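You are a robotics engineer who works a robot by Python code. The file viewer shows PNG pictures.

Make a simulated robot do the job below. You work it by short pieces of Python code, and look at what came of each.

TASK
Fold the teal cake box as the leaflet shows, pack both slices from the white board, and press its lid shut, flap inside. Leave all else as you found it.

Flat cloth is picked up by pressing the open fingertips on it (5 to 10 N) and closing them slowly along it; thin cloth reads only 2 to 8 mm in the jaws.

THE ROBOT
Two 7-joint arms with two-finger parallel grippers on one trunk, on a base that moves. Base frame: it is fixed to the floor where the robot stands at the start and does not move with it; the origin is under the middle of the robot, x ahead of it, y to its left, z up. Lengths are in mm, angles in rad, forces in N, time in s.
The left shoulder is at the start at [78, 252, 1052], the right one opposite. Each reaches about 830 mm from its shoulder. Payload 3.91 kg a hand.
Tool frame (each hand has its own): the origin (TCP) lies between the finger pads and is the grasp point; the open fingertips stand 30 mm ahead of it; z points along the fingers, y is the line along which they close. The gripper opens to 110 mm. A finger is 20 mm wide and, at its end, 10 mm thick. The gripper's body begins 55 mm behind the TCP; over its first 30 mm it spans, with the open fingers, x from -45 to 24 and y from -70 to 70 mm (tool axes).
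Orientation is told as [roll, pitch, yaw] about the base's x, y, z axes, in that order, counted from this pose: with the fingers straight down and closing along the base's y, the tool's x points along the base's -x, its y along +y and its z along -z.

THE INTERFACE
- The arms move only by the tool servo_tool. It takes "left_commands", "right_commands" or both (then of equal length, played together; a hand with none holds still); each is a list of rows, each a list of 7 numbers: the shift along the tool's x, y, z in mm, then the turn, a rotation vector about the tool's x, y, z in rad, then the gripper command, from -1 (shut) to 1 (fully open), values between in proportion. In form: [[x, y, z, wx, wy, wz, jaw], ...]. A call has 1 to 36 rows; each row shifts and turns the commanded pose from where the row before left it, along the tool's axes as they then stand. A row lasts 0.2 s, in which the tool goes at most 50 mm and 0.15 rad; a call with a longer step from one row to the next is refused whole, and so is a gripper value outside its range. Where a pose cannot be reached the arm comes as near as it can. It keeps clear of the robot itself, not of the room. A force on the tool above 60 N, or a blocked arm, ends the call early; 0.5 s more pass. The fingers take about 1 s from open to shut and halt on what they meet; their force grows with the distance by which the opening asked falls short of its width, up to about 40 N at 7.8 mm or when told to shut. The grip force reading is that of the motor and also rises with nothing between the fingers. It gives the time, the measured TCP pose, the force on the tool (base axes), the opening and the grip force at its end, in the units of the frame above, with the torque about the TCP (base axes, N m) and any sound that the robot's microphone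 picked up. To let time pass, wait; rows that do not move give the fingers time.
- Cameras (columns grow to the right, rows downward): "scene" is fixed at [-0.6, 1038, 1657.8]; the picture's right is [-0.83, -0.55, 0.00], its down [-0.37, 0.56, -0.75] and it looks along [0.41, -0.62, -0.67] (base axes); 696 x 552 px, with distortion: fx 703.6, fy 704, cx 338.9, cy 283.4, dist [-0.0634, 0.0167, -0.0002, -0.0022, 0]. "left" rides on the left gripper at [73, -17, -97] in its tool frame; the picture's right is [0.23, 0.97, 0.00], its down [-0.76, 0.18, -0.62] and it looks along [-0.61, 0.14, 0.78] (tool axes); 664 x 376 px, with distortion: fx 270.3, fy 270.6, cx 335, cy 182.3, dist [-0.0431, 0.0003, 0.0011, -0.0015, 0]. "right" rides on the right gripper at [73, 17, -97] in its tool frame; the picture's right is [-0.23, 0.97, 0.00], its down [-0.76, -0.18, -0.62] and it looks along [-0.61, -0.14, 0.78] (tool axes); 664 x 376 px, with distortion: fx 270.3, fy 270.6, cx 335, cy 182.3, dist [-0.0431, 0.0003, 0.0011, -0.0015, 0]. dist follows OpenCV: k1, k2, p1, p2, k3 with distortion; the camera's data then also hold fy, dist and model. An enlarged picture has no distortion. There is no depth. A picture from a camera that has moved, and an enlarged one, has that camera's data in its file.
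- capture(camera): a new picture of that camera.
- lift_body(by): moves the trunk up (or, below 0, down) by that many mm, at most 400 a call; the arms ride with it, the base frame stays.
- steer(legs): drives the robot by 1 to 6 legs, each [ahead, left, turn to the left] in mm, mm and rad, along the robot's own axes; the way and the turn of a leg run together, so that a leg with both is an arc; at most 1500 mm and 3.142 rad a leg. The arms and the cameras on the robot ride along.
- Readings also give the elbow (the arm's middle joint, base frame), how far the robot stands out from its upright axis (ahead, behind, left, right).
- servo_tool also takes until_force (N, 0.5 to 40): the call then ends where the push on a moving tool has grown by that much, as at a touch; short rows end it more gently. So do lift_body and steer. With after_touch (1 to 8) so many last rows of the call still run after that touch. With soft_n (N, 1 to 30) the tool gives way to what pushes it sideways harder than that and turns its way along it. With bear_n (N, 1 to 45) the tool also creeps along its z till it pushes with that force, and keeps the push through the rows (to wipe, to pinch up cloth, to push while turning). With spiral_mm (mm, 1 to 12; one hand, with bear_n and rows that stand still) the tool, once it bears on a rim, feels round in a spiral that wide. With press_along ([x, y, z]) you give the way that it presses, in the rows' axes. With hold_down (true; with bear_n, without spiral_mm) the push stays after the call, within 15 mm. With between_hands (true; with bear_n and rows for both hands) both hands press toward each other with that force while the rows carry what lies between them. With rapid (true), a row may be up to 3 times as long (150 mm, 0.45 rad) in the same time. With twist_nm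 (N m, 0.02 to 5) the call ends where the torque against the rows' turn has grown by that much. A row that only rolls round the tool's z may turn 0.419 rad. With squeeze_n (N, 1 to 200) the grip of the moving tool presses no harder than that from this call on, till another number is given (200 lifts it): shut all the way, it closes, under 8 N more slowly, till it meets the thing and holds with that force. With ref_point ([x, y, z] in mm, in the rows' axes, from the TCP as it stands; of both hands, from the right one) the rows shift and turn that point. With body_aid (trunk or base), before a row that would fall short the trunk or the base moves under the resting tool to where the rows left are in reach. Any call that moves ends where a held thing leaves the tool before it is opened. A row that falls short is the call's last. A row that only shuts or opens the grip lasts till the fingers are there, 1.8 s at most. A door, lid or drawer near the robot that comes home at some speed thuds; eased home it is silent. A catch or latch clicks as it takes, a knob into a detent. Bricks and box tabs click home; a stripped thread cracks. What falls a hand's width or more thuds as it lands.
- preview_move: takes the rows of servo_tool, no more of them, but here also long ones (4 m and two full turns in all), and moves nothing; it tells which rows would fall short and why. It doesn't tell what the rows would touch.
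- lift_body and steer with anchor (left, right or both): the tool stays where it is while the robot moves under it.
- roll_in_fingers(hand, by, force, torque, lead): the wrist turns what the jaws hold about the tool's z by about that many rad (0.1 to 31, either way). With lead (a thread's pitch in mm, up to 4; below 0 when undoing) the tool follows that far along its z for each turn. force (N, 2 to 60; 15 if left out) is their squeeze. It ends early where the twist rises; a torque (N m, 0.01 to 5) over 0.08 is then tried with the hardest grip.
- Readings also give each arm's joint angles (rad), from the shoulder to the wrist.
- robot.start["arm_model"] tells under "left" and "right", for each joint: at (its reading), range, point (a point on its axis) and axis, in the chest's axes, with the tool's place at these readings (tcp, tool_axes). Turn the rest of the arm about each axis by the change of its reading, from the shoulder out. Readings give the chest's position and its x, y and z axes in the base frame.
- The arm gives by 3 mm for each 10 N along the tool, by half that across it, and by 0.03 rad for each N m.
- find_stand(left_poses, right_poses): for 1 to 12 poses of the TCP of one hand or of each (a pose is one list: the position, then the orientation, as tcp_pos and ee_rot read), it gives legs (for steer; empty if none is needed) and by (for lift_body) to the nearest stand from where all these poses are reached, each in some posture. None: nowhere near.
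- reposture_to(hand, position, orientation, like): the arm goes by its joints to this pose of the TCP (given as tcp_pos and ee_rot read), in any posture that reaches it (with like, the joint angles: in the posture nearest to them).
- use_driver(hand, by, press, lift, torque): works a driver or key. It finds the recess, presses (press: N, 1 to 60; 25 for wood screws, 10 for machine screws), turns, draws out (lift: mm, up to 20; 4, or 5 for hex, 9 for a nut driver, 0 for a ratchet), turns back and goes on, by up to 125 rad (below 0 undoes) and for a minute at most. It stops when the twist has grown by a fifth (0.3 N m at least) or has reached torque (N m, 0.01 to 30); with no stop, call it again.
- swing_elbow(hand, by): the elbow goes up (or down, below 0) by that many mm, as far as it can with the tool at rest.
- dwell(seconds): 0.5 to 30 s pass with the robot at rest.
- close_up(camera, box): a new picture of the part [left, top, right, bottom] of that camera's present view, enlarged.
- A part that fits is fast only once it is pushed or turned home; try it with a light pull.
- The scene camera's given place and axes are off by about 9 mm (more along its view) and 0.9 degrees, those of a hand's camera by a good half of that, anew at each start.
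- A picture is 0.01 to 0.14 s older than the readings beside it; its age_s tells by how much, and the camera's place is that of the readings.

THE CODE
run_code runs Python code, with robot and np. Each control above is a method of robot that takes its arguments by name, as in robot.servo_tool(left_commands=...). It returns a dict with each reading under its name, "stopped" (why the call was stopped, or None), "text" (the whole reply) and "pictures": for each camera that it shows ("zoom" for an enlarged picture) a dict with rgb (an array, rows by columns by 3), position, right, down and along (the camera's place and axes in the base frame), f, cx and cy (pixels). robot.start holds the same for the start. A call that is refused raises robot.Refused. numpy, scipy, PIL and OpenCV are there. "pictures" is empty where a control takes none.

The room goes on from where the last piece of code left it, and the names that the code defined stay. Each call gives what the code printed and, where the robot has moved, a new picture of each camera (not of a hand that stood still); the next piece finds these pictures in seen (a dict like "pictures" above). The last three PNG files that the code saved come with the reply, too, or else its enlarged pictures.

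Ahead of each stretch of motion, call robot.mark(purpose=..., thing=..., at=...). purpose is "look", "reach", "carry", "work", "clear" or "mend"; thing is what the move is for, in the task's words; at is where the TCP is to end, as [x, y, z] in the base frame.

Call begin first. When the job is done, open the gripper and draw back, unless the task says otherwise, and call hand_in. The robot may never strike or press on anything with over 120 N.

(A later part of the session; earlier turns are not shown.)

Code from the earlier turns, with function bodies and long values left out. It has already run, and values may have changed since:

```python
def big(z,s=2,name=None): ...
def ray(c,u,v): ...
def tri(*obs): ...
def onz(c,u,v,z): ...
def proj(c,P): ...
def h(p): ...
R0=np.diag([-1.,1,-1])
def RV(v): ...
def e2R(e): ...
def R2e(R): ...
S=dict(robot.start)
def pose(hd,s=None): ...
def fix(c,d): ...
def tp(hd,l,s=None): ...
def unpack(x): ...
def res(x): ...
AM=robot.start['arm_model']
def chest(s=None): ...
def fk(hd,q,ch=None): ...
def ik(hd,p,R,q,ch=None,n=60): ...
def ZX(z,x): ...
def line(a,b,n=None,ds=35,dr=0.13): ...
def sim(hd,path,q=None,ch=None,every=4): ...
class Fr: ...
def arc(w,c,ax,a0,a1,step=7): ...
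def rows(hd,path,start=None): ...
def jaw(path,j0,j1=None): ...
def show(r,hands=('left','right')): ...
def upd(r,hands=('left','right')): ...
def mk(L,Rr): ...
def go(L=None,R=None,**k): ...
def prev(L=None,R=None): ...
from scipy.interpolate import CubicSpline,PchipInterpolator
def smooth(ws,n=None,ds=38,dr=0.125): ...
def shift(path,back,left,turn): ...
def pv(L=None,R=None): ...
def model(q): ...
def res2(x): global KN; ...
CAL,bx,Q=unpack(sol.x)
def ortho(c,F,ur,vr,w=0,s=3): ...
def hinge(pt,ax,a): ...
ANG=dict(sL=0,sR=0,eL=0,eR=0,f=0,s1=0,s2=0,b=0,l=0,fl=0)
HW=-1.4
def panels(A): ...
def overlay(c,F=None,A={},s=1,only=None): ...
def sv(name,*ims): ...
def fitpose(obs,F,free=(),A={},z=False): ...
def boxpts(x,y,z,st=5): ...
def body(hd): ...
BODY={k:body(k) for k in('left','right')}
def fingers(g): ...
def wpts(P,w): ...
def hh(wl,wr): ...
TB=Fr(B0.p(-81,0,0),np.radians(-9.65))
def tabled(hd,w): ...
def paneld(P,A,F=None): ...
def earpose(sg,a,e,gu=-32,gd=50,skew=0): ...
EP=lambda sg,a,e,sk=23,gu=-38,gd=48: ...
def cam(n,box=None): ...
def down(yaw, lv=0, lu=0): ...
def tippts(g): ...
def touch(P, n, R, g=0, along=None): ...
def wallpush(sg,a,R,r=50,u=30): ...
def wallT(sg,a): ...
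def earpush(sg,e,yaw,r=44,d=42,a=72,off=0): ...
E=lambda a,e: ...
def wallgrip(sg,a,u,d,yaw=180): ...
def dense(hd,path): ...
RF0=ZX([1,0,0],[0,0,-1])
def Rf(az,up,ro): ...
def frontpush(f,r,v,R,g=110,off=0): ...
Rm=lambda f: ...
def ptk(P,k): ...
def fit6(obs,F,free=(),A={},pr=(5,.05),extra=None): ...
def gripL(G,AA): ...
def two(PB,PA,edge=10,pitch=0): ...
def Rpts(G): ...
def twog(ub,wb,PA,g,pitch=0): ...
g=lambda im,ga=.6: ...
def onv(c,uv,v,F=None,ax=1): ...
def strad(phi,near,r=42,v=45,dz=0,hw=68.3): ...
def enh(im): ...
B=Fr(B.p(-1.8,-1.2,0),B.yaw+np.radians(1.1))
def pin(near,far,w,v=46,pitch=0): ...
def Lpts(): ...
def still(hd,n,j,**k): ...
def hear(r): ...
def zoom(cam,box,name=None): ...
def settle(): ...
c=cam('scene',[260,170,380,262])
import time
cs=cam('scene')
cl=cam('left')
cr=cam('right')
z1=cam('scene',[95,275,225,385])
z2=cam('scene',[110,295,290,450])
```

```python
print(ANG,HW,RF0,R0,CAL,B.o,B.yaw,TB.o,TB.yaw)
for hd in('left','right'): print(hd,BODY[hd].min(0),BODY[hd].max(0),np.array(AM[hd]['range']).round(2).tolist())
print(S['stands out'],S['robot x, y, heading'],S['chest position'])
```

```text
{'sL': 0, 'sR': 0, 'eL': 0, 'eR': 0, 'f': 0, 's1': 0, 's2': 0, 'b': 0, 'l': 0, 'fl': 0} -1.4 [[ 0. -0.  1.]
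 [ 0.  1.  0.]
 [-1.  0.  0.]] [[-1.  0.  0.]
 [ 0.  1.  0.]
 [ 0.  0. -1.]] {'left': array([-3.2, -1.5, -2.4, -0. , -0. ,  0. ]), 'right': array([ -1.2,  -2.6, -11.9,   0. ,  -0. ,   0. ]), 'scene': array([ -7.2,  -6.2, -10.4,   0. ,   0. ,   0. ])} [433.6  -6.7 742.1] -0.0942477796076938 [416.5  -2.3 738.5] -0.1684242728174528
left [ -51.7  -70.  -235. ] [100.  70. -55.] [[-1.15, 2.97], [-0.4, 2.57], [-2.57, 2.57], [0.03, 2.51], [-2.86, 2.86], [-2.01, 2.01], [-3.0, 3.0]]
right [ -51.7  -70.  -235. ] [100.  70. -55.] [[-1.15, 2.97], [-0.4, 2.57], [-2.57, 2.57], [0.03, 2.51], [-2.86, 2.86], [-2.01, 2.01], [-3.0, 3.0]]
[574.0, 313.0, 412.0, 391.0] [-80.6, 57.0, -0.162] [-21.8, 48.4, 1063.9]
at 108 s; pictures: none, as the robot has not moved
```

```python
settle()
pl_,Rl_=pose('left');pr_,Rr_=pose('right')
print(B.inv(pl_),np.degrees(R2e(Rl_)),B.inv(pr_),np.degrees(R2e(Rr_)))
B1=Fr(B.p([-1.5,-0.7,0]),B.yaw)
AF=dict(sL=89,sR=89,eL=90,eR=90,f=90,s1=90,s2=90)
gp=B1.inv(pl_);gR=B1.R.T@Rl_     # grasp in the box frame
print(gp,TB.inv(B1.o),TB.inv(pr_))
o2=TB.p([110,70,0]);o2[2]=742.1
B2=Fr(o2,TB.yaw-np.pi/2)
LIFT=42
def ease(s): return s*s*(3-2*s)
def boxat(s,lift):
    yaw=B1.yaw+(B2.yaw-B1.yaw)*s
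    tcp=B1.p(gp)+(B2.p(gp)-B1.p(gp))*s+[0,0,lift]
    F=Fr([0,0,0],yaw);F=Fr(tcp-F.R@gp,yaw);return F
N=18
Fs=[B1]*3+[boxat(ease((i+1)/N),LIFT*min(1,(i+1)/4)) for i in range(N)]
Lp=[(F.p(gp),F.R@gR,0) for F in Fs]
azT=np.degrees(TB.yaw)
Rg=ZX(B2.R[:,1],-B2.R[:,0])   # along +v, camera toward the lid
w1=(pr_+B1.R@[-8,-3,6],Rr_);w2=(pr_+B1.R@[-55,-15,14],Rr_)
wend=(B2.p([343+24,-89-30-25,LIFT-8]),Rg)
Rp=[(*w1,88),(pr_+B1.R@[-28,-6,11],Rr_,88),(*w2,88)]+jaw(smooth([w2,(TB.p([-70,-190,60]),Rr_@RV([0,0,.55])),wend],n=N-4),88,30)
Rp+= [Rp[-1]]*(len(Lp)-len(Rp))
for i,(F,a,b) in enumerate(zip(Fs,Lp,Rp)):
    d=paneld(wpts(np.vstack([BODY['right'],fingers(b[2])]),b),AF,F)
    print(i,'hh %.0f tab %.0f box %.0f'%(hh(a,b),tabled('right',b),min(d.values())),min(d,key=d.get))
sim('left',Lp);sim('right',Rp);print(pv(Lp,Rp))
```

```text
[ 0.5 47.5 41.2] [ 0.1 -0.3 84.7] [ -8.  -61.7  63.3] [ 71.5 -64.2 -77.6]
[ 2.  48.2 41.2] [16.1 -2.3  3.6] [ 14.2 -63.7  66.9]
0 hh 19 tab 37 box 7 eR
1 hh 28 tab 42 box 12 f
2 hh 38 tab 47 box 34 f
3 hh 53 tab 44 box 40 st
4 hh 70 tab 45 box 45 st
5 hh 91 tab 46 box 48 f
6 hh 114 tab 48 box 53 f
7 hh 131 tab 49 box 62 f
8 hh 148 tab 49 box 78 f
9 hh 166 tab 46 box 99 eR
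10 hh 183 tab 43 box 118 sR
11 hh 202 tab 39 box 131 sR
12 hh 223 tab 35 box 135 sR
13 hh 246 tab 30 box 133 b
14 hh 266 tab 24 box 122 b
15 hh 276 tab 18 box 104 l
16 hh 287 tab 13 box 78 l
17 hh 296 tab 13 box 58 l
18 hh 303 tab 13 box 42 fl
19 hh 307 tab 13 box 31 fl
20 hh 309 tab 13 box 28 fl
0 [439.  40. 783.] q 1.81 0.37 -1.37 1.63 -1.87 1.67 -0.28 el [353. 335. 955.] wr [439.  40. 973.] 
4 [444.  40. 804.] q 1.85 0.37 -1.36 1.62 -1.84 1.69 -0.34 el [356. 334. 966.] wr [444.  40. 994.] 
8 [476.  40. 825.] q 1.92 0.34 -1.36 1.50 -1.80 1.69 -0.80 el [362. 325. 987.] wr [ 476.   39. 1015.] 
12 [523.  39. 825.] q 1.96 0.28 -1.39 1.27 -1.78 1.64 -1.49 el [ 366.  304. 1000.] wr [ 523.   38. 1015.] 
16 [565.  39. 825.] q 2.00 0.19 -1.42 1.01 -1.76 1.60 -2.13 el [ 367.  275. 1011.] wr [ 565.   38. 1015.] 
20 [584.  38. 825.] q 2.02 0.14 -1.43 0.88 -1.75 1.59 -2.42 el [ 366.  258. 1015.] wr [ 583.   38. 1015.] 
0 [412. -70. 811.] q 0.86 0.29 -0.99 2.08 -0.79 -1.16 1.50 el [  48. -291.  745.] wr [224. -55. 838.] 
4 [ 342. -108.  813.] q 0.67 0.45 -0.96 2.31 -0.85 -1.16 1.66 el [ -20. -331.  745.] wr [154. -94. 839.] 
8 [ 316. -169.  800.] q 0.49 0.62 -0.79 2.39 -0.85 -1.01 2.08 el [ -78. -377.  769.] wr [ 129. -155.  826.] 
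12 [ 317. -229.  788.] q 0.34 0.70 -0.58 2.33 -0.95 -0.82 2.58 el [-116. -396.  789.] wr [ 129. -209.  801.] 
16 [ 333. -289.  776.] q 0.21 0.55 -0.27 2.21 -1.01 -0.53 2.94 el [-147. -354.  773.] wr [ 146. -258.  776.] 
20 [ 333. -289.  776.] q 0.21 0.55 -0.27 2.21 -1.01 -0.53 2.94 el [-147. -354.  773.] wr [ 146. -258.  776.] 
every row is in reach
at 108 s; pictures: scene
```

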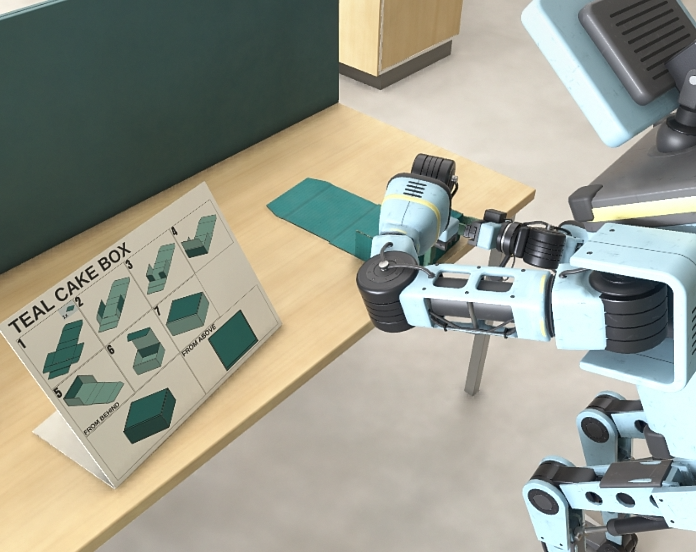

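```python
RG=32
wend=(B2.p([343+RG,-89-30-28,LIFT-8]),Rg)
Rp=[(*w1,88),(pr_+B1.R@[-28,-6,11],Rr_,88),(*w2,88)]+jaw(smooth([w2,(TB.p([-70,-190,60]),Rr_@RV([0,0,.55])),wend],n=N-3),88,30)
robot.mark(purpose='carry',thing='teal cake box, turned so that its lid flap comes to the right hand',at=[float(x) for x in Lp[-1][0]])
r=hear(go(L=Lp,R=Rp));settle()
pl_,Rl_=pose('left');Fh=Fr([0,0,0],0);Fh.R=Rl_@gR.T;Fh.o=pl_-Fh.R@gp;Fh.yaw=np.arctan2(Fh.R[1,0],Fh.R[0,0])
print(B2.inv(Fh.o),B2.inv(pose('right')[0]))
cs=cam('scene',[330,130,540,300]);cr=cam('right');cl=cam('left')
sv('a.png',overlay(cs,Fh,AF,2));sv('b.png',g(overlay(cr,Fh,AF,2)));sv('c.png',g(overlay(cl,Fh,AF,2)))
```

```text
t 112.3 stopped None {"left joints allow a turn about the tool's z of": [0.524, -5.411], "right joints allow a turn about the tool's z of": [2.094, -6.283]}
  left [582.8, 37.6, 821.6] box [144.4  58.2  79.5] F [0.6, -0.1, -0.4] T [0.09, -0.02, -0.01] w 9.2 19.3 q [2.01, 0.14, -1.43, 0.88, -1.75, 1.58, -2.42] el [368.2, 257.6, 1012.0]
  right [326.5, -295.5, 774.9] box [ -79.4 -297.6   32.8] F [0.4, -0.1, -0.2] T [-0.03, -0.01, 0.02] w 29.6 0.1 q [0.16, 0.48, -0.2, 2.22, -0.98, -0.46, 2.87] el [-161.6, -333.6, 768.0]
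  err left [-1.  -0.7 -3.7] 0.008
  err right [-2.4  1.2 -1.2] 0.008
[ 1.1 -1.6 39. ] [ 373.6 -150.    33.5]
at 112 s; pictures: scene, right, left, a.png, b.png, c.png
```

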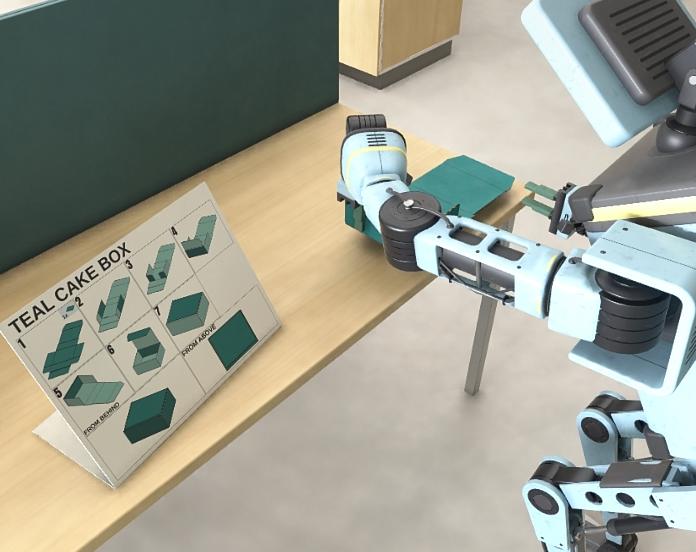

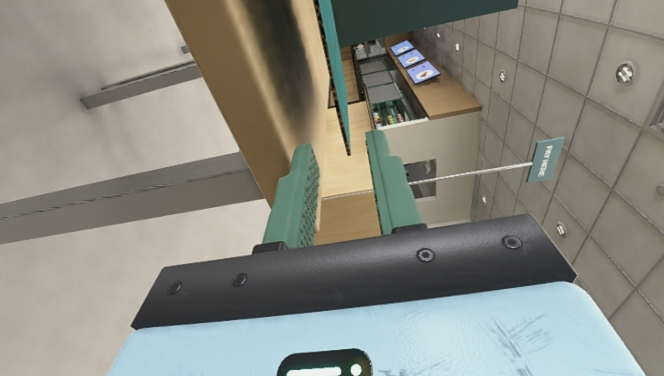

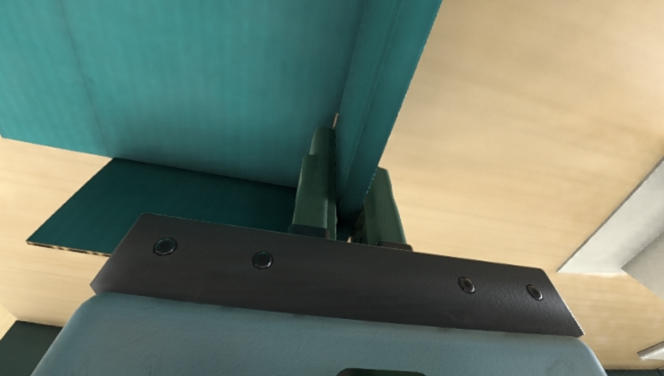

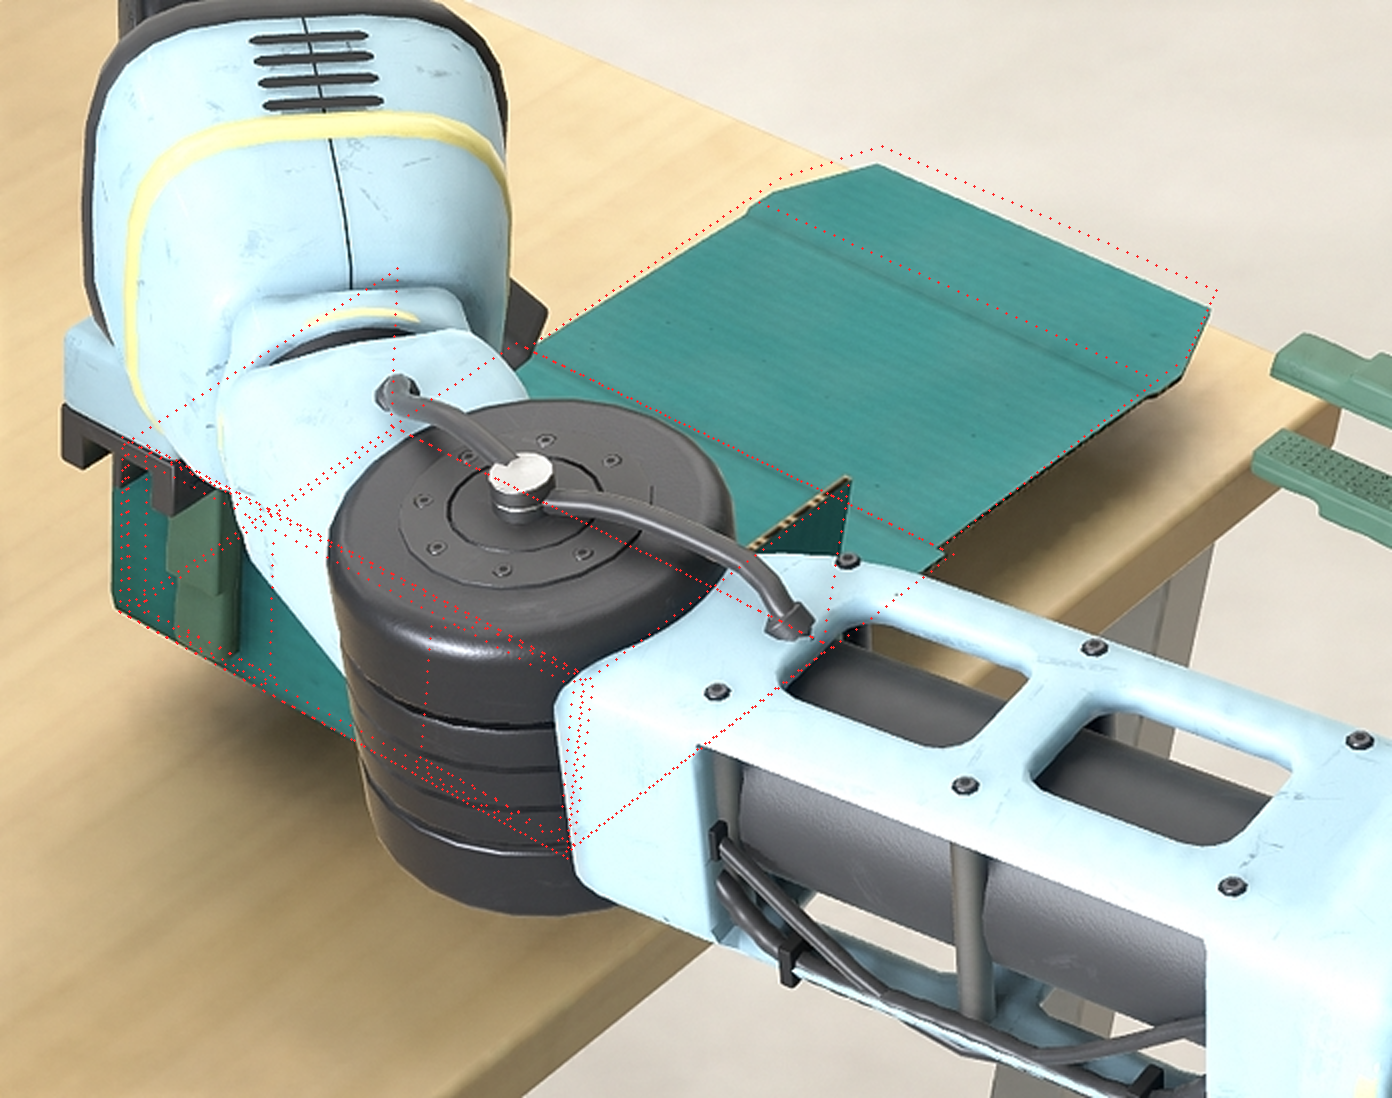

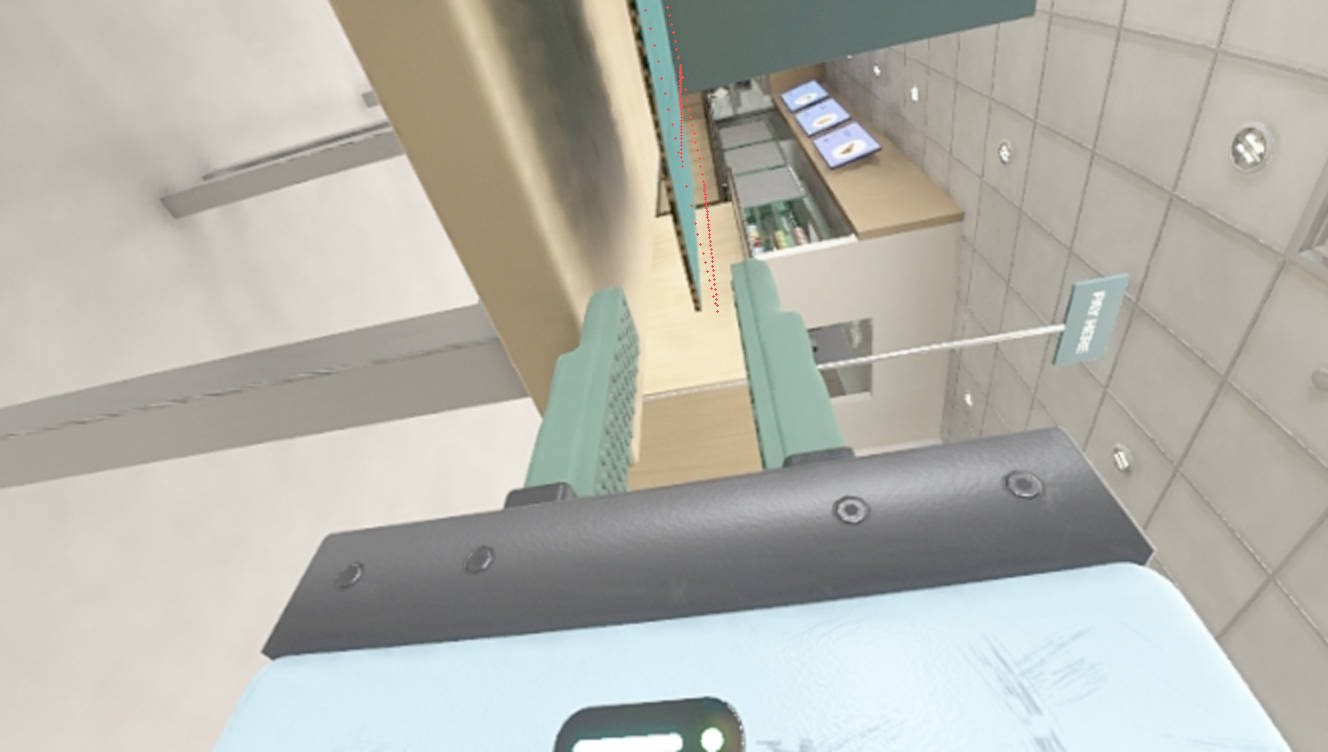

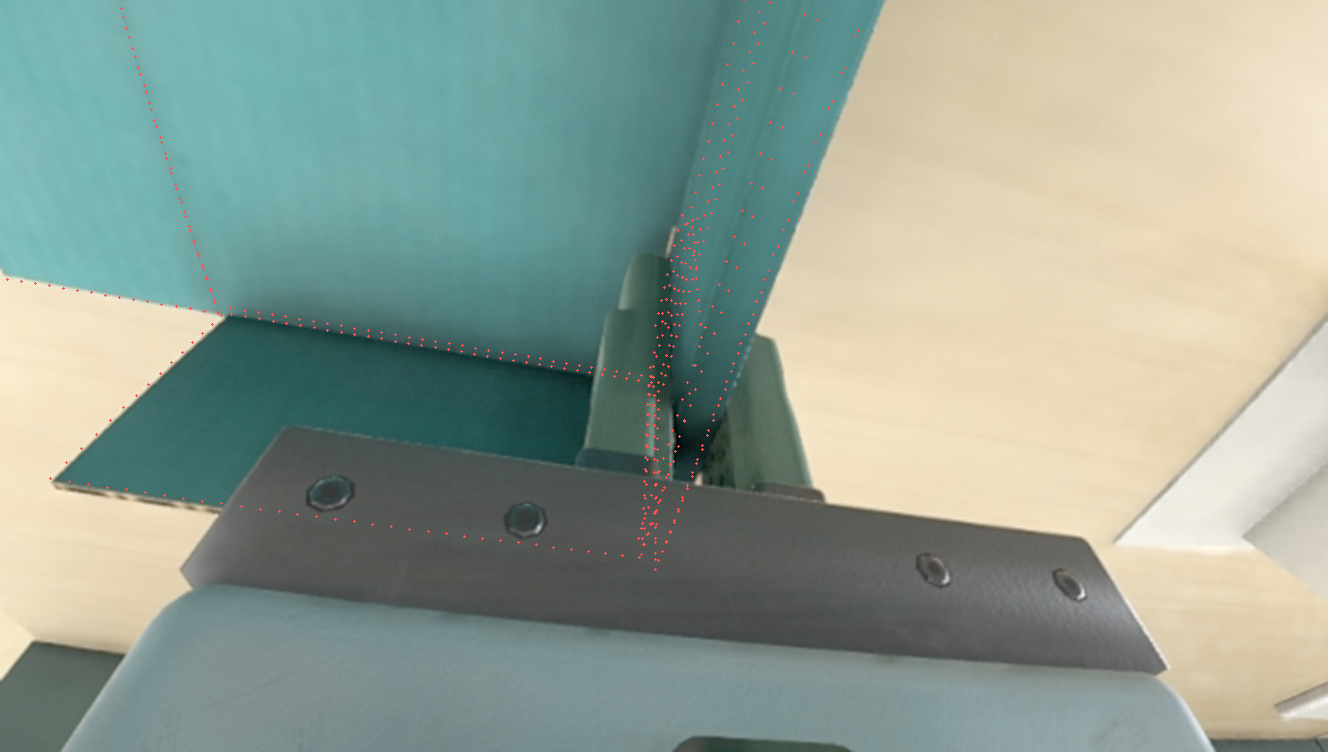

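```python
p,e=tri((cs,*h((1210,311))),(cr,*h((700,310))));print('near tip',Fh.inv(p),B2.inv(p),e)
zf=p[2]
for px in[(878,164),(1183,372),(1157,392),(772,194),(748,211)]: print(B2.inv(onz(cs,*h(px),zf+1)))
UB,UL,UF=140.5,209.5,343.0
def flapT(b,l,fl):
    return hinge([UB,0,HW],[0,-1,0],b)@hinge([UL,0,HW],[0,-1,0],l)@hinge([UF,0,HW],[0,-1,0],fl)
RGL=ZX([0,1,0],[-1,0,0])
def hand(F,b,l,fl,r=32,v=-78):
    T=flapT(b,l,fl);return F.p((T@[UF+r,v,HW,1])[:3]),F.R@T[:3,:3]@RGL
def angpath(keys,dr=7.5,ds=30):
    K=np.array(keys,float);c_=[max(abs((K[i+1]-K[i]).sum())/dr,np.linalg.norm(hand(B2,*K[i+1])[0]-hand(B2,*K[i])[0])/ds,.5) for i in range(len(K)-1)]
    t=np.r_[0,np.cumsum(c_)];n=int(np.ceil(t[-1]));return PchipInterpolator(t,K)(np.linspace(0,t[-1],n+1)[1:])
AP=angpath([(0,0,0),(15,6,8),(55,12,30),(89,10,55),(89,8,90)])
print(len(AP))
wl=(B2.p(gp),B2.R@gR,9)
Lpts_=wpts(np.vstack([BODY['left'],fingers(9)]),wl)
path=[]
for a in AP:
    w=(*hand(B2,*a),2.7);path.append(w)
    d=paneld(Lpts_,{**AF,'b':a[0],'l':a[1],'fl':a[2]},B2)
    print(a.round(),B2.inv(w[0]).round(),'hh %.0f tab %.0f L-lid %.0f L-flap %.0f'%(hh(wl,w),tabled('right',w),d['l'],d['fl']))
sim('right',[hand(B2,0,0,0)]+path,every=2)
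```

```text
near tip [403.2 -73.5  -6.8] [404.1 -76.4  34.6] [0.47533871530489813, 0.47533871530489075]
[404.6  68.3  35.6]
[361.5 -90.9  35.6]
[344.6 -90.8  35.6]
[360.3  85.4  35.6]
[344.5  85.   35.6]
25
[4. 2. 2.] [374. -78.  20.] hh 273 tab 6 L-lid 165 L-flap 281
[8. 4. 4.] [371. -78.  42.] hh 267 tab 23 L-lid 162 L-flap 274
[11.  5.  6.] [366. -78.  62.] hh 260 tab 23 L-lid 159 L-flap 267
[16.  6.  8.] [359. -78.  82.] hh 254 tab 26 L-lid 155 L-flap 260
[20.  7. 10.] [350. -78. 101.] hh 248 tab 42 L-lid 151 L-flap 252
[24.  8. 13.] [340. -78. 120.] hh 242 tab 61 L-lid 147 L-flap 244
[28.  9. 15.] [327. -78. 137.] hh 234 tab 82 L-lid 143 L-flap 234
[33. 10. 17.] [313. -78. 154.] hh 218 tab 90 L-lid 139 L-flap 224
[37. 11. 20.] [298. -78. 169.] hh 203 tab 97 L-lid 134 L-flap 212
[42. 11. 22.] [281. -78. 182.] hh 188 tab 105 L-lid 129 L-flap 199
[46. 12. 25.] [264. -78. 193.] hh 174 tab 112 L-lid 124 L-flap 187
[51. 12. 27.] [246. -78. 202.] hh 161 tab 120 L-lid 119 L-flap 174
[55. 12. 30.] [228. -78. 210.] hh 148 tab 123 L-lid 114 L-flap 162
[60. 12. 33.] [208. -78. 216.] hh 135 tab 127 L-lid 108 L-flap 144
[66. 12. 36.] [185. -78. 221.] hh 119 tab 132 L-lid 100 L-flap 117
[72. 12. 38.] [161. -78. 224.] hh 104 tab 136 L-lid 92 L-flap 89
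[77. 11. 41.] [138. -78. 224.] hh 92 tab 140 L-lid 83 L-flap 63
[82. 11. 44.] [118. -78. 222.] hh 82 tab 144 L-lid 71 L-flap 40
[86. 11. 48.] [103. -78. 218.] hh 68 tab 147 L-lid 62 L-flap 22
[89. 10. 52.] [ 94. -78. 215.] hh 59 tab 147 L-lid 56 L-flap 12
[89. 10. 57.] [ 92. -78. 213.] hh 56 tab 144 L-lid 56 L-flap 9
[89.  9. 64.] [ 92. -78. 209.] hh 54 tab 141 L-lid 56 L-flap 8
[89.  9. 72.] [ 92. -78. 206.] hh 52 tab 138 L-lid 57 L-flap 7
[89.  9. 81.] [ 92. -78. 201.] hh 51 tab 136 L-lid 58 L-flap 8
[89.  8. 90.] [ 94. -78. 196.] hh 51 tab 129 L-lid 58 L-flap 10
0 [ 397. -308.  741.] q 0.38 0.41 -0.23 1.95 -1.01 -0.36 2.92 el [ -96. -322.  745.] wr [ 210. -276.  741.] 
2 [ 398. -304.  784.] q 0.46 0.60 -0.37 2.07 -0.86 -0.58 2.64 el [ -79. -378.  770.] wr [ 210. -272.  784.] 
4 [ 400. -292.  824.] q 0.57 0.71 -0.48 2.18 -0.75 -0.76 2.35 el [ -55. -412.  792.] wr [ 212. -261.  824.] 
6 [ 403. -273.  862.] q 0.71 0.77 -0.60 2.27 -0.65 -0.92 2.05 el [ -24. -429.  808.] wr [ 216. -242.  862.] 
8 [ 407. -247.  896.] q 0.87 0.76 -0.72 2.33 -0.57 -1.08 1.72 el [  14. -431.  816.] wr [ 220. -215.  896.] 
10 [ 413. -216.  924.] q 1.03 0.70 -0.83 2.36 -0.53 -1.23 1.40 el [  56. -421.  821.] wr [ 225. -184.  924.] 
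12 [ 419. -181.  945.] q 1.17 0.62 -0.95 2.35 -0.51 -1.37 1.11 el [  99. -402.  827.] wr [ 231. -149.  945.] 
14 [ 425. -143.  958.] q 1.30 0.52 -1.06 2.31 -0.52 -1.48 0.85 el [ 139. -377.  837.] wr [ 238. -112.  958.] 
16 [433. -97. 966.] q 1.42 0.39 -1.18 2.24 -0.53 -1.60 0.59 el [ 179. -344.  851.] wr [246. -66. 966.] 
18 [440. -55. 964.] q 1.51 0.29 -1.29 2.14 -0.53 -1.67 0.37 el [ 209. -313.  867.] wr [253. -23. 964.] 
20 [444. -31. 957.] q 1.58 0.23 -1.37 2.08 -0.52 -1.71 0.20 el [ 224. -296.  880.] wr [257.   1. 957.] 
22 [444. -29. 952.] q 1.62 0.24 -1.43 2.06 -0.49 -1.73 0.07 el [ 230. -299.  892.] wr [257.   3. 952.] 
24 [444. -30. 943.] q 1.68 0.25 -1.51 2.06 -0.45 -1.76 -0.12 el [ 238. -304.  908.] wr [257.   2. 943.] 
25 [444. -31. 938.] q 1.72 0.26 -1.56 2.05 -0.43 -1.78 -0.23 el [ 241. -307.  918.] wr [257.   1. 938.]
at 112 s; pictures: none, as the robot has not moved
```

```python
F3=Fr([Fh.o[0],Fh.o[1],742.1],Fh.yaw);print(np.degrees(F3.yaw-B2.yaw))
pg=B2.p([374.5,-80.5,35.0]);Rg=F3.R@RGL
robot.mark(purpose='reach',thing='lid flap of the teal cake box',at=[float(x) for x in pg])
P=jaw(line(pose('right'),(pg,Rg),n=4),28,18)+[(pg,Rg,0)]
r=hear(go(R=P,squeeze_n=22));settle()
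print(F3.inv(pose('right')[0]),F3.inv(pose('left')[0]))
AP=angpath([(0,0,0),(15,6,15),(35,10,62),(52,10,125),(72,8,108),(85,6,90)],dr=7.6,ds=26)
print(len(AP))
wl=(F3.p(gp),F3.R@gR,9)
Lpts_=wpts(np.vstack([BODY['left'],fingers(9)]),wl)
path=[]
for a in AP:
    w=(*hand(F3,*a),2.7);path.append(w)
    d=paneld(Lpts_,{**AF,'b':a[0],'l':a[1],'fl':a[2]},F3)
    print(a.round(),F3.inv(w[0]).round(),'hh %.0f tab %.0f L-lid %.0f L-flap %.0f'%(hh(wl,w),tabled('right',w),d['l'],d['fl']))
sim('right',path[2:],every=3)
cs=cam('scene',[420,130,580,260]);sv('a.png',overlay(cs,Fh,{**AF,'b':-1.2},2,only=['fl']))
```

```text
-0.20315244519633052
t 114.1 stopped None {"right joints allow a turn about the tool's z of": [2.094, -6.283]}
  left [582.9, 38.0, 821.7] box [144.5  58.6  79.6] F [0.4, -0.1, 0.2] T [0.04, 0.02, 0.0] w 9.2 19.6 q [2.01, 0.15, -1.42, 0.88, -1.75, 1.58, -2.42] el [366.6, 261.2, 1012.4]
  right [396.3, -308.6, 777.8] box [  -8.7 -304.    35.7] F [-0.4, 0.5, 0.0] T [-0.01, -0.03, 0.03] w 2.7 15.6 q [0.38, 0.38, -0.16, 2.06, -0.67, -0.39, 2.55] el [-95.9, -312.5, 739.1]
  err right [ 1.8 -1.2  0.7] 0.006
[372.8 -74.8  36.1] [ 1.3 48.  80.4]
29
[3. 2. 3.] [374. -78.  19.] hh 274 tab 5 L-lid 165 L-flap 282
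[7. 3. 6.] [371. -78.  38.] hh 268 tab 23 L-lid 162 L-flap 276
[10.  4.  9.] [367. -78.  56.] hh 264 tab 26 L-lid 160 L-flap 270
[13.  5. 12.] [362. -78.  72.] hh 260 tab 26 L-lid 157 L-flap 265
[16.  6. 16.] [356. -78.  86.] hh 258 tab 32 L-lid 155 L-flap 260
[18.  7. 20.] [350. -78.  99.] hh 256 tab 44 L-lid 153 L-flap 255
[20.  7. 24.] [343. -78. 110.] hh 249 tab 58 L-lid 151 L-flap 250
[23.  8. 29.] [335. -78. 121.] hh 239 tab 70 L-lid 149 L-flap 246
[25.  9. 34.] [327. -78. 131.] hh 230 tab 72 L-lid 146 L-flap 241
[27.  9. 39.] [318. -78. 139.] hh 222 tab 74 L-lid 144 L-flap 237
[29.  9. 45.] [310. -78. 147.] hh 215 tab 78 L-lid 142 L-flap 232
[31. 10. 50.] [301. -78. 153.] hh 209 tab 81 L-lid 140 L-flap 227
[33. 10. 55.] [292. -78. 158.] hh 199 tab 82 L-lid 139 L-flap 218
[35. 10. 61.] [284. -78. 162.] hh 190 tab 84 L-lid 137 L-flap 208
[36. 10. 67.] [276. -78. 166.] hh 183 tab 86 L-lid 135 L-flap 197
[38. 10. 73.] [268. -78. 167.] hh 178 tab 89 L-lid 133 L-flap 185
[39. 10. 81.] [261. -78. 167.] hh 174 tab 93 L-lid 132 L-flap 174
[40. 10. 89.] [255. -78. 167.] hh 173 tab 98 L-lid 131 L-flap 164
[41. 10. 97.] [249. -78. 165.] hh 170 tab 100 L-lid 130 L-flap 154
[ 42.  10. 104.] [243. -78. 164.] hh 168 tab 97 L-lid 128 L-flap 146
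[ 44.  10. 111.] [238. -78. 162.] hh 167 tab 96 L-lid 127 L-flap 138
[ 45.  10. 117.] [233. -78. 162.] hh 166 tab 96 L-lid 125 L-flap 132
[ 47.  10. 121.] [228. -78. 162.] hh 162 tab 99 L-lid 123 L-flap 126
[ 50.  10. 124.] [221. -78. 164.] hh 157 tab 100 L-lid 120 L-flap 119
[ 53.  10. 125.] [212. -78. 168.] hh 150 tab 102 L-lid 117 L-flap 111
[ 60.   9. 120.] [192. -78. 178.] hh 134 tab 111 L-lid 109 L-flap 94
[ 69.   8. 111.] [163. -78. 188.] hh 114 tab 122 L-lid 97 L-flap 72
[ 77.   7. 102.] [137. -78. 195.] hh 93 tab 129 L-lid 85 L-flap 53
[85.  6. 90.] [112. -78. 200.] hh 69 tab 136 L-lid 72 L-flap 27
0 [ 395. -301.  798.] q 0.43 0.53 -0.29 2.13 -0.75 -0.55 2.32 el [ -85. -358.  758.] wr [ 208. -269.  798.] 
3 [ 398. -284.  841.] q 0.57 0.68 -0.45 2.24 -0.68 -0.79 1.98 el [ -52. -403.  783.] wr [ 211. -251.  841.] 
6 [ 402. -261.  873.] q 0.74 0.74 -0.62 2.30 -0.62 -0.98 1.59 el [ -14. -423.  802.] wr [ 215. -229.  873.] 
9 [ 407. -236.  895.] q 0.91 0.75 -0.77 2.34 -0.59 -1.13 1.19 el [  24. -428.  814.] wr [ 219. -203.  895.] 
12 [ 411. -211.  908.] q 1.05 0.72 -0.92 2.34 -0.58 -1.25 0.81 el [  59. -425.  824.] wr [ 224. -178.  908.] 
15 [ 415. -190.  909.] q 1.18 0.70 -1.07 2.32 -0.59 -1.35 0.42 el [  87. -423.  837.] wr [ 227. -158.  909.] 
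18 [ 417. -174.  904.] q 1.29 0.69 -1.21 2.30 -0.60 -1.42 0.03 el [ 111. -421.  851.] wr [ 230. -142.  904.] 
21 [ 420. -157.  906.] q 1.38 0.65 -1.30 2.28 -0.59 -1.49 -0.27 el [ 133. -413.  862.] wr [ 233. -124.  906.] 
24 [ 430. -100.  931.] q 1.46 0.45 -1.32 2.22 -0.56 -1.61 -0.43 el [ 179. -361.  860.] wr [243. -67. 931.] 
26 [439. -50. 942.] q 1.46 0.28 -1.31 2.12 -0.59 -1.65 -0.37 el [ 201. -307.  850.] wr [252. -17. 942.]
at 114 s; pictures: scene, right, a.png
```

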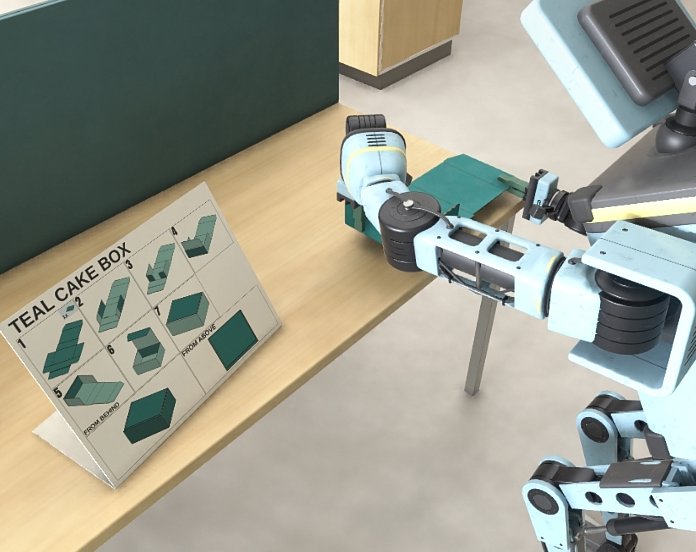

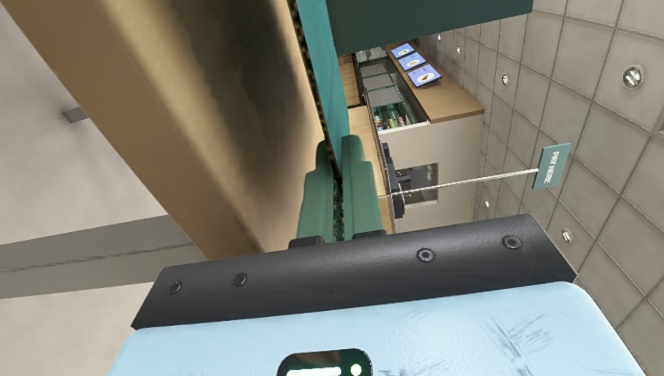

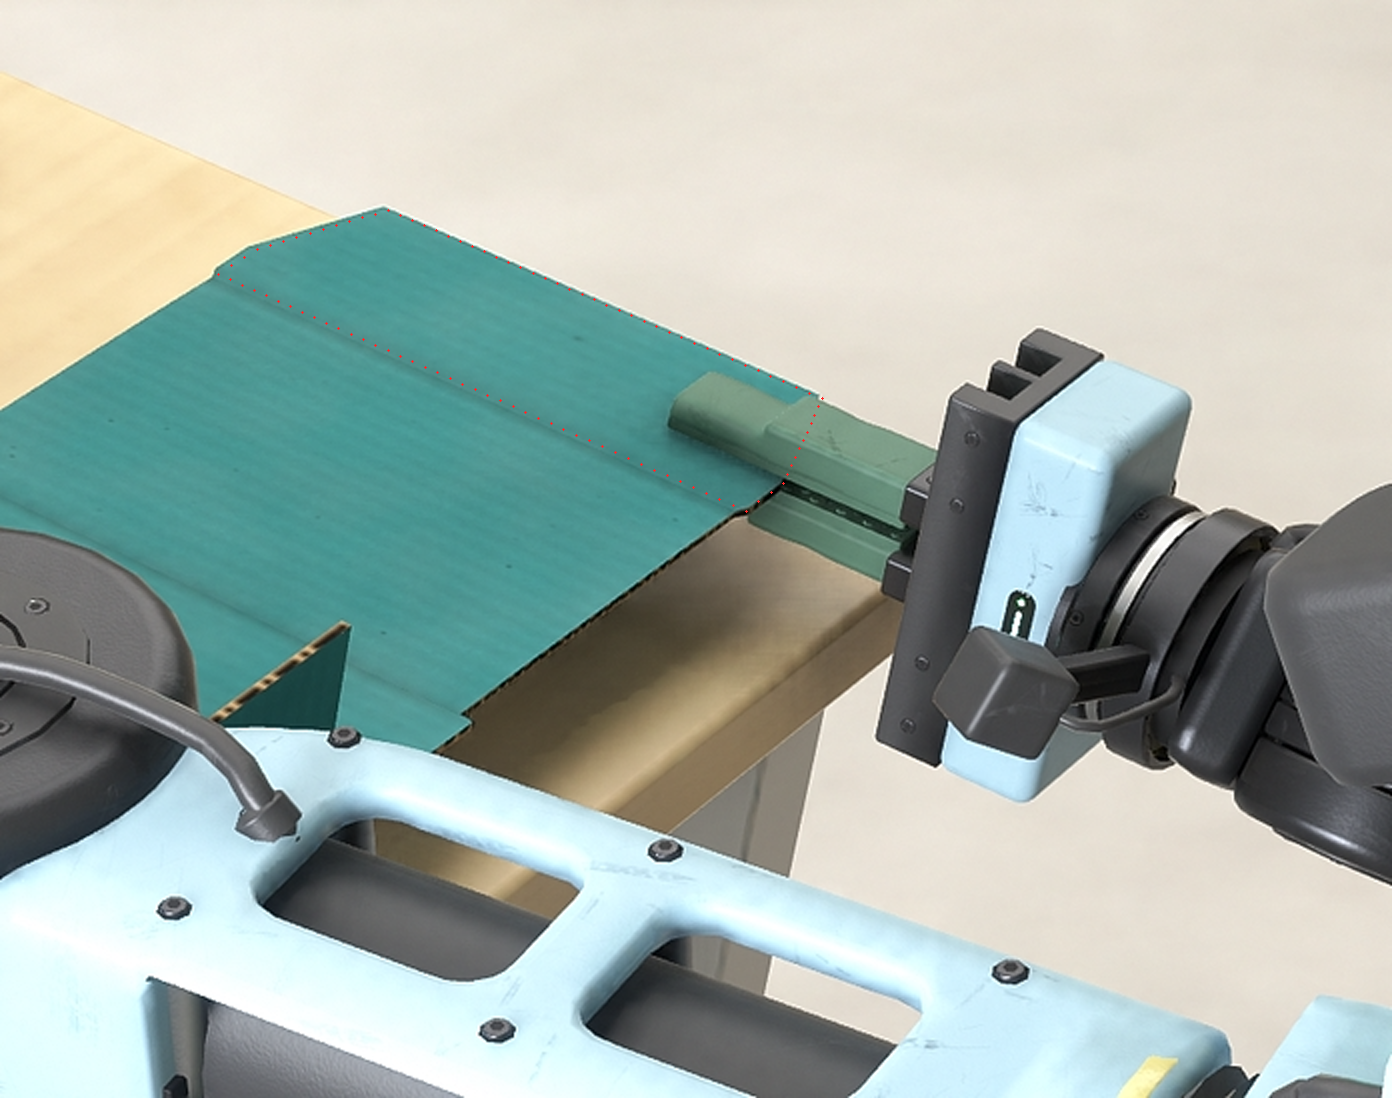

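```python
rr,vv=29.8,-74.8
hs=[39*(1-ease(min(1,(i+1)/5))) for i in range(len(AP))]
Rp=[(*hand(Fr(F3.o+[0,0,hs[i]],F3.yaw),*a,r=rr,v=vv),0) for i,a in enumerate(AP)]
Lp=[(F3.p(gp)+[0,0,hs[i]-0.5],F3.R@gR,0) for i in range(5)]
robot.mark(purpose='work',thing='back wall, lid and flap of the teal cake box: raise and fold (leaflet step 6)',at=[float(x) for x in Rp[-1][0]])
r=hear(go(L=Lp,R=Rp[:15]));settle()
def chain(F,r_,hd='right'):
    p,R=pose(hd);Rl=F.R.T@R;d=-Rl[:,0];tot=np.degrees(np.arctan2(d[2],d[0]))%360
    c0=F.inv(p)-d*r_;x=np.array([c0[0]-UB,c0[2]-HW]);D=np.linalg.norm(x);a,b_=UL-UB,UF-UL
    l=np.arccos(np.clip((D*D-a*a-b_*b_)/(2*a*b_),-1,1));b=np.arctan2(x[1],x[0])-np.arctan2(b_*np.sin(l),a+b_*np.cos(l))
    A=dict(b=np.degrees(b),l=np.degrees(l),fl=tot-np.degrees(b+l))
    Fo=F.R.T@np.array(S[hd+'_force']);T=F.R.T@np.array(S[hd+'_wrist_torque']);pl=F.inv(p)
    cl_=np.array([UB+a*np.cos(b),0,HW+a*np.sin(b)])
    M=[float((T+np.cross((pl-q_)/1000,Fo))[1]) for q_ in([UB,0,HW],cl_,c0)]
    print('chain',{k:round(float(v),1) for k,v in A.items()},'D %.1f'%D,'tcp',pl,'F',Fo,'T',T.round(3).tolist(),'M b,l,fl',np.round(M,3).tolist());return A
A=chain(F3,rr);print(AP[14],F3.inv(pose('left')[0]))
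cs=cam('scene',[330,90,560,290]);sv('a.png',overlay(cs,F3,{**AF,**A},2,only=['fl','l','b','sR']))
cl=cam('left');sv('b.png',g(overlay(cl,F3,{**AF,**A},2,only=['b','sL','l'])))
```

```text
t 117.5 stopped None {"left joints allow a turn about the tool's z of": [0.524, -5.585], "right joints allow a turn about the tool's z of": [3.142, -4.887]}
  left [583.1, 37.9, 782.7] box [144.7  58.5  40.6] F [0.5, -0.3, 0.1] T [-0.17, 0.07, -0.02] w 9.2 19.6 q [1.96, 0.12, -1.45, 0.83, -1.78, 1.52, -2.45] el [364.2, 249.0, 995.4]
  right [410.2, -212.8, 904.8] box [  -3.9 -207.4  162.7] F [0.2, 0.5, -1.8] T [0.15, -0.03, 0.04] w 2.5 20.6 q [1.04, 0.73, -0.91, 2.33, -0.58, -1.24, 0.82] el [55.9, -423.5, 825.7]
  err left [ 1.   0.7 -0.1] 0.008
  err right [-3.7 -0.5 -0.8] 0.008
chain {'b': 41.6, 'l': 1.6, 'fl': 69.8} D 202.5 tcp [277.8 -77.2 163.2] F [-0.5  0.1 -1.8] T [0.004, 0.153, 0.04] M b,l,fl [0.313, 0.245, 0.118]
[36.3 10.  66.7] [ 1.9 49.8 40.4]
at 118 s; pictures: scene, right, left, a.png, b.png
```

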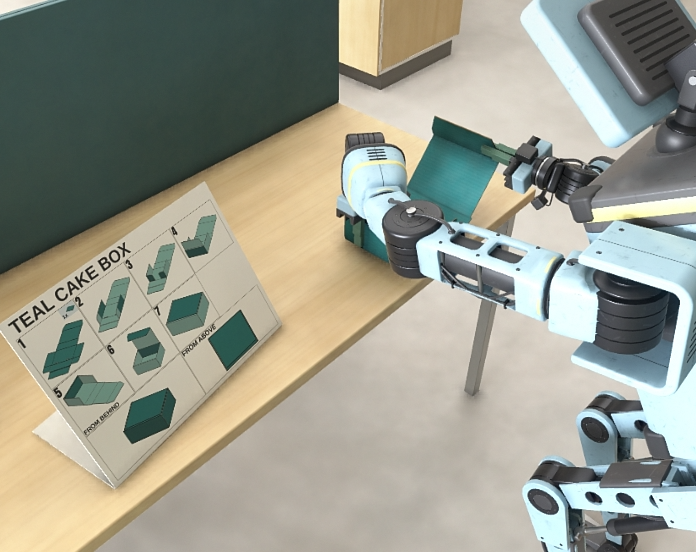

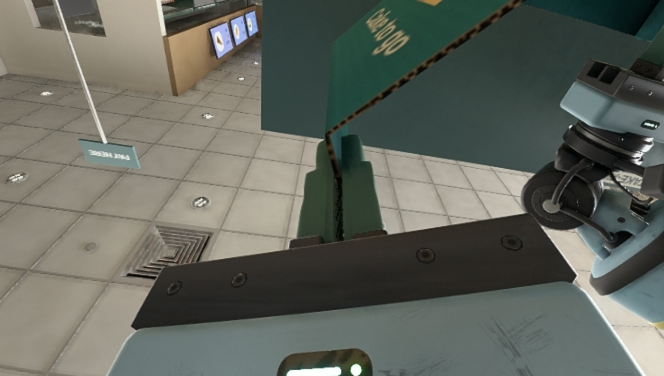

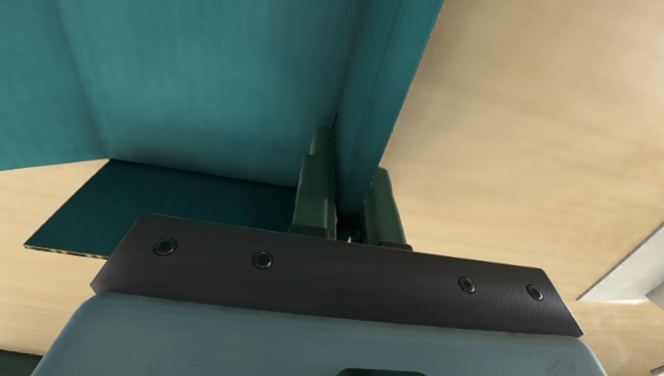

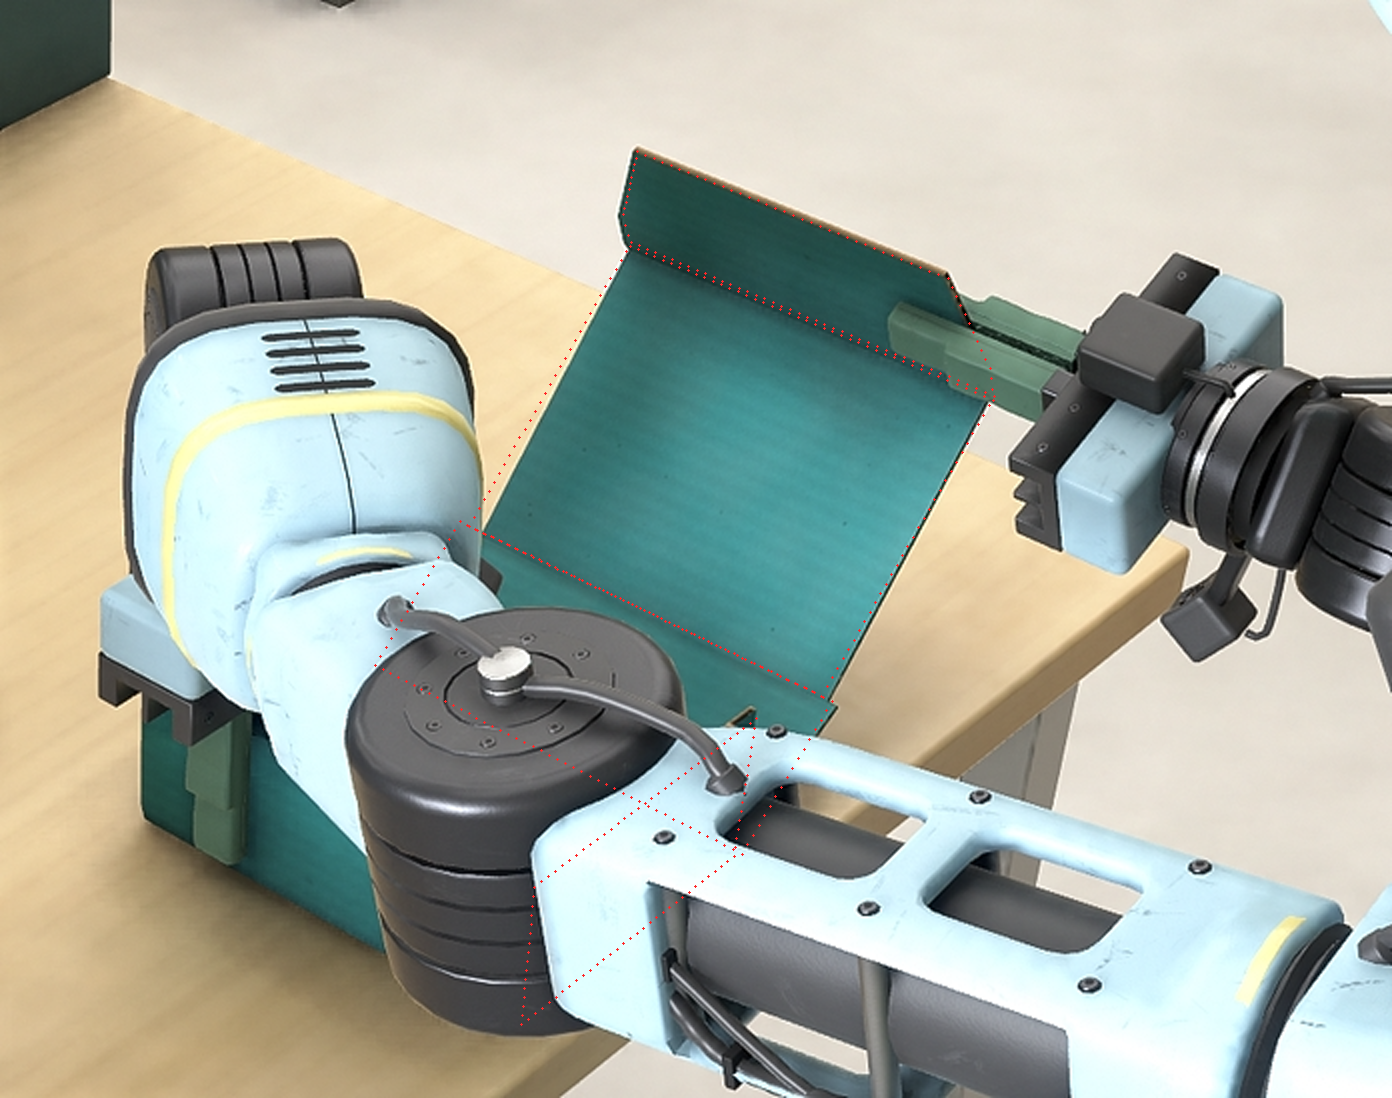

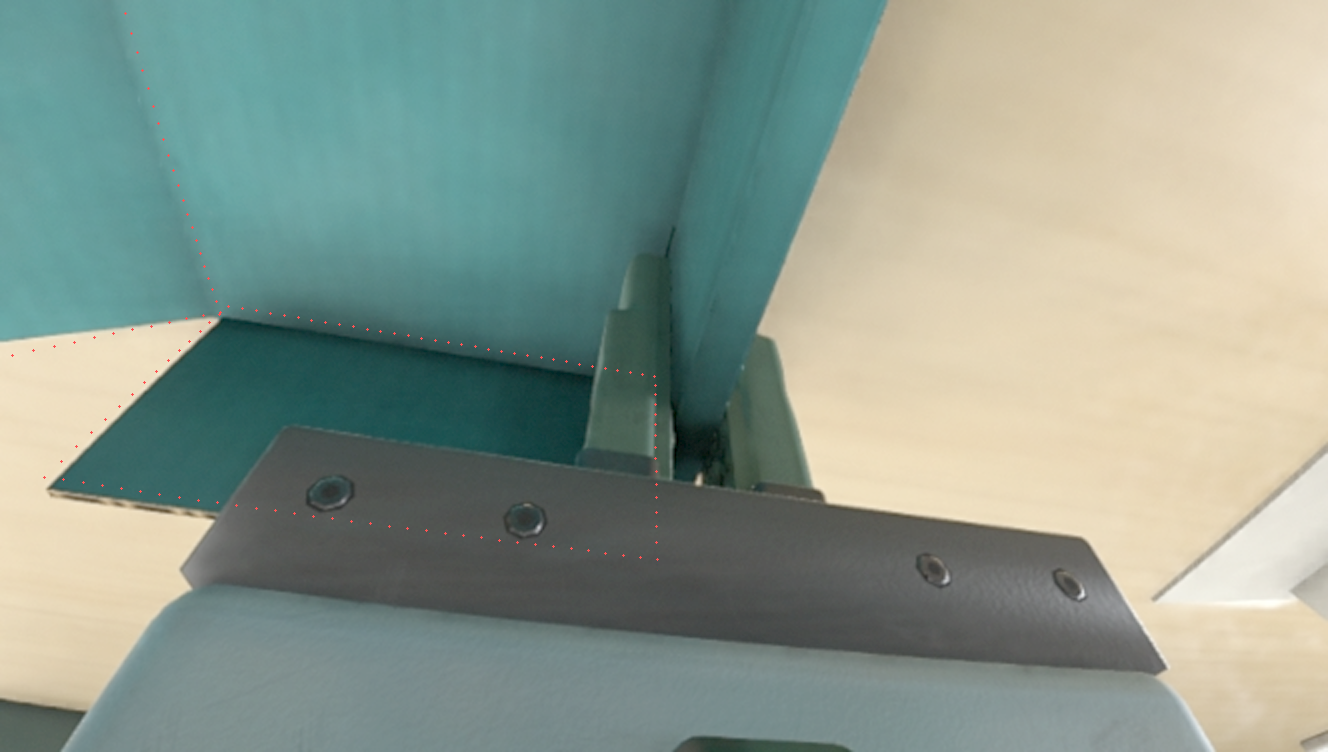

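```python
Rp=[(*hand(F3,*a,r=rr,v=-76.5),0) for a in list(AP[15:-1])+[(83,7,95),(87,7,88)]]
r=hear(go(R=Rp));settle()
A=chain(F3,rr);print(F3.inv(pose('left')[0]))
cs=cam('scene',[320,90,550,290]);sv('a.png',overlay(cs,F3,{**AF,**A},2,only=['fl','l','b','sR']))
cl=cam('left');sv('b.png',g(overlay(cl,F3,{**AF,**A},2,only=['b','sL','l'])))
```

```text
Traceback (most recent call last):
  File "code83", line 2, in <module>
    r=hear(go(R=Rp));settle()
           ~~^^^^^^
  File "code10", line 27, in go
    a,j=mk(L,R);r=robot.servo_tool(**a,**k);JAW.update(j);upd(r)
                  ~~~~~~~~~~~~~~~~^^^^^^^^^
Refused: row 2 steps farther than a row can; nothing moved
at 118 s; pictures: scene
```

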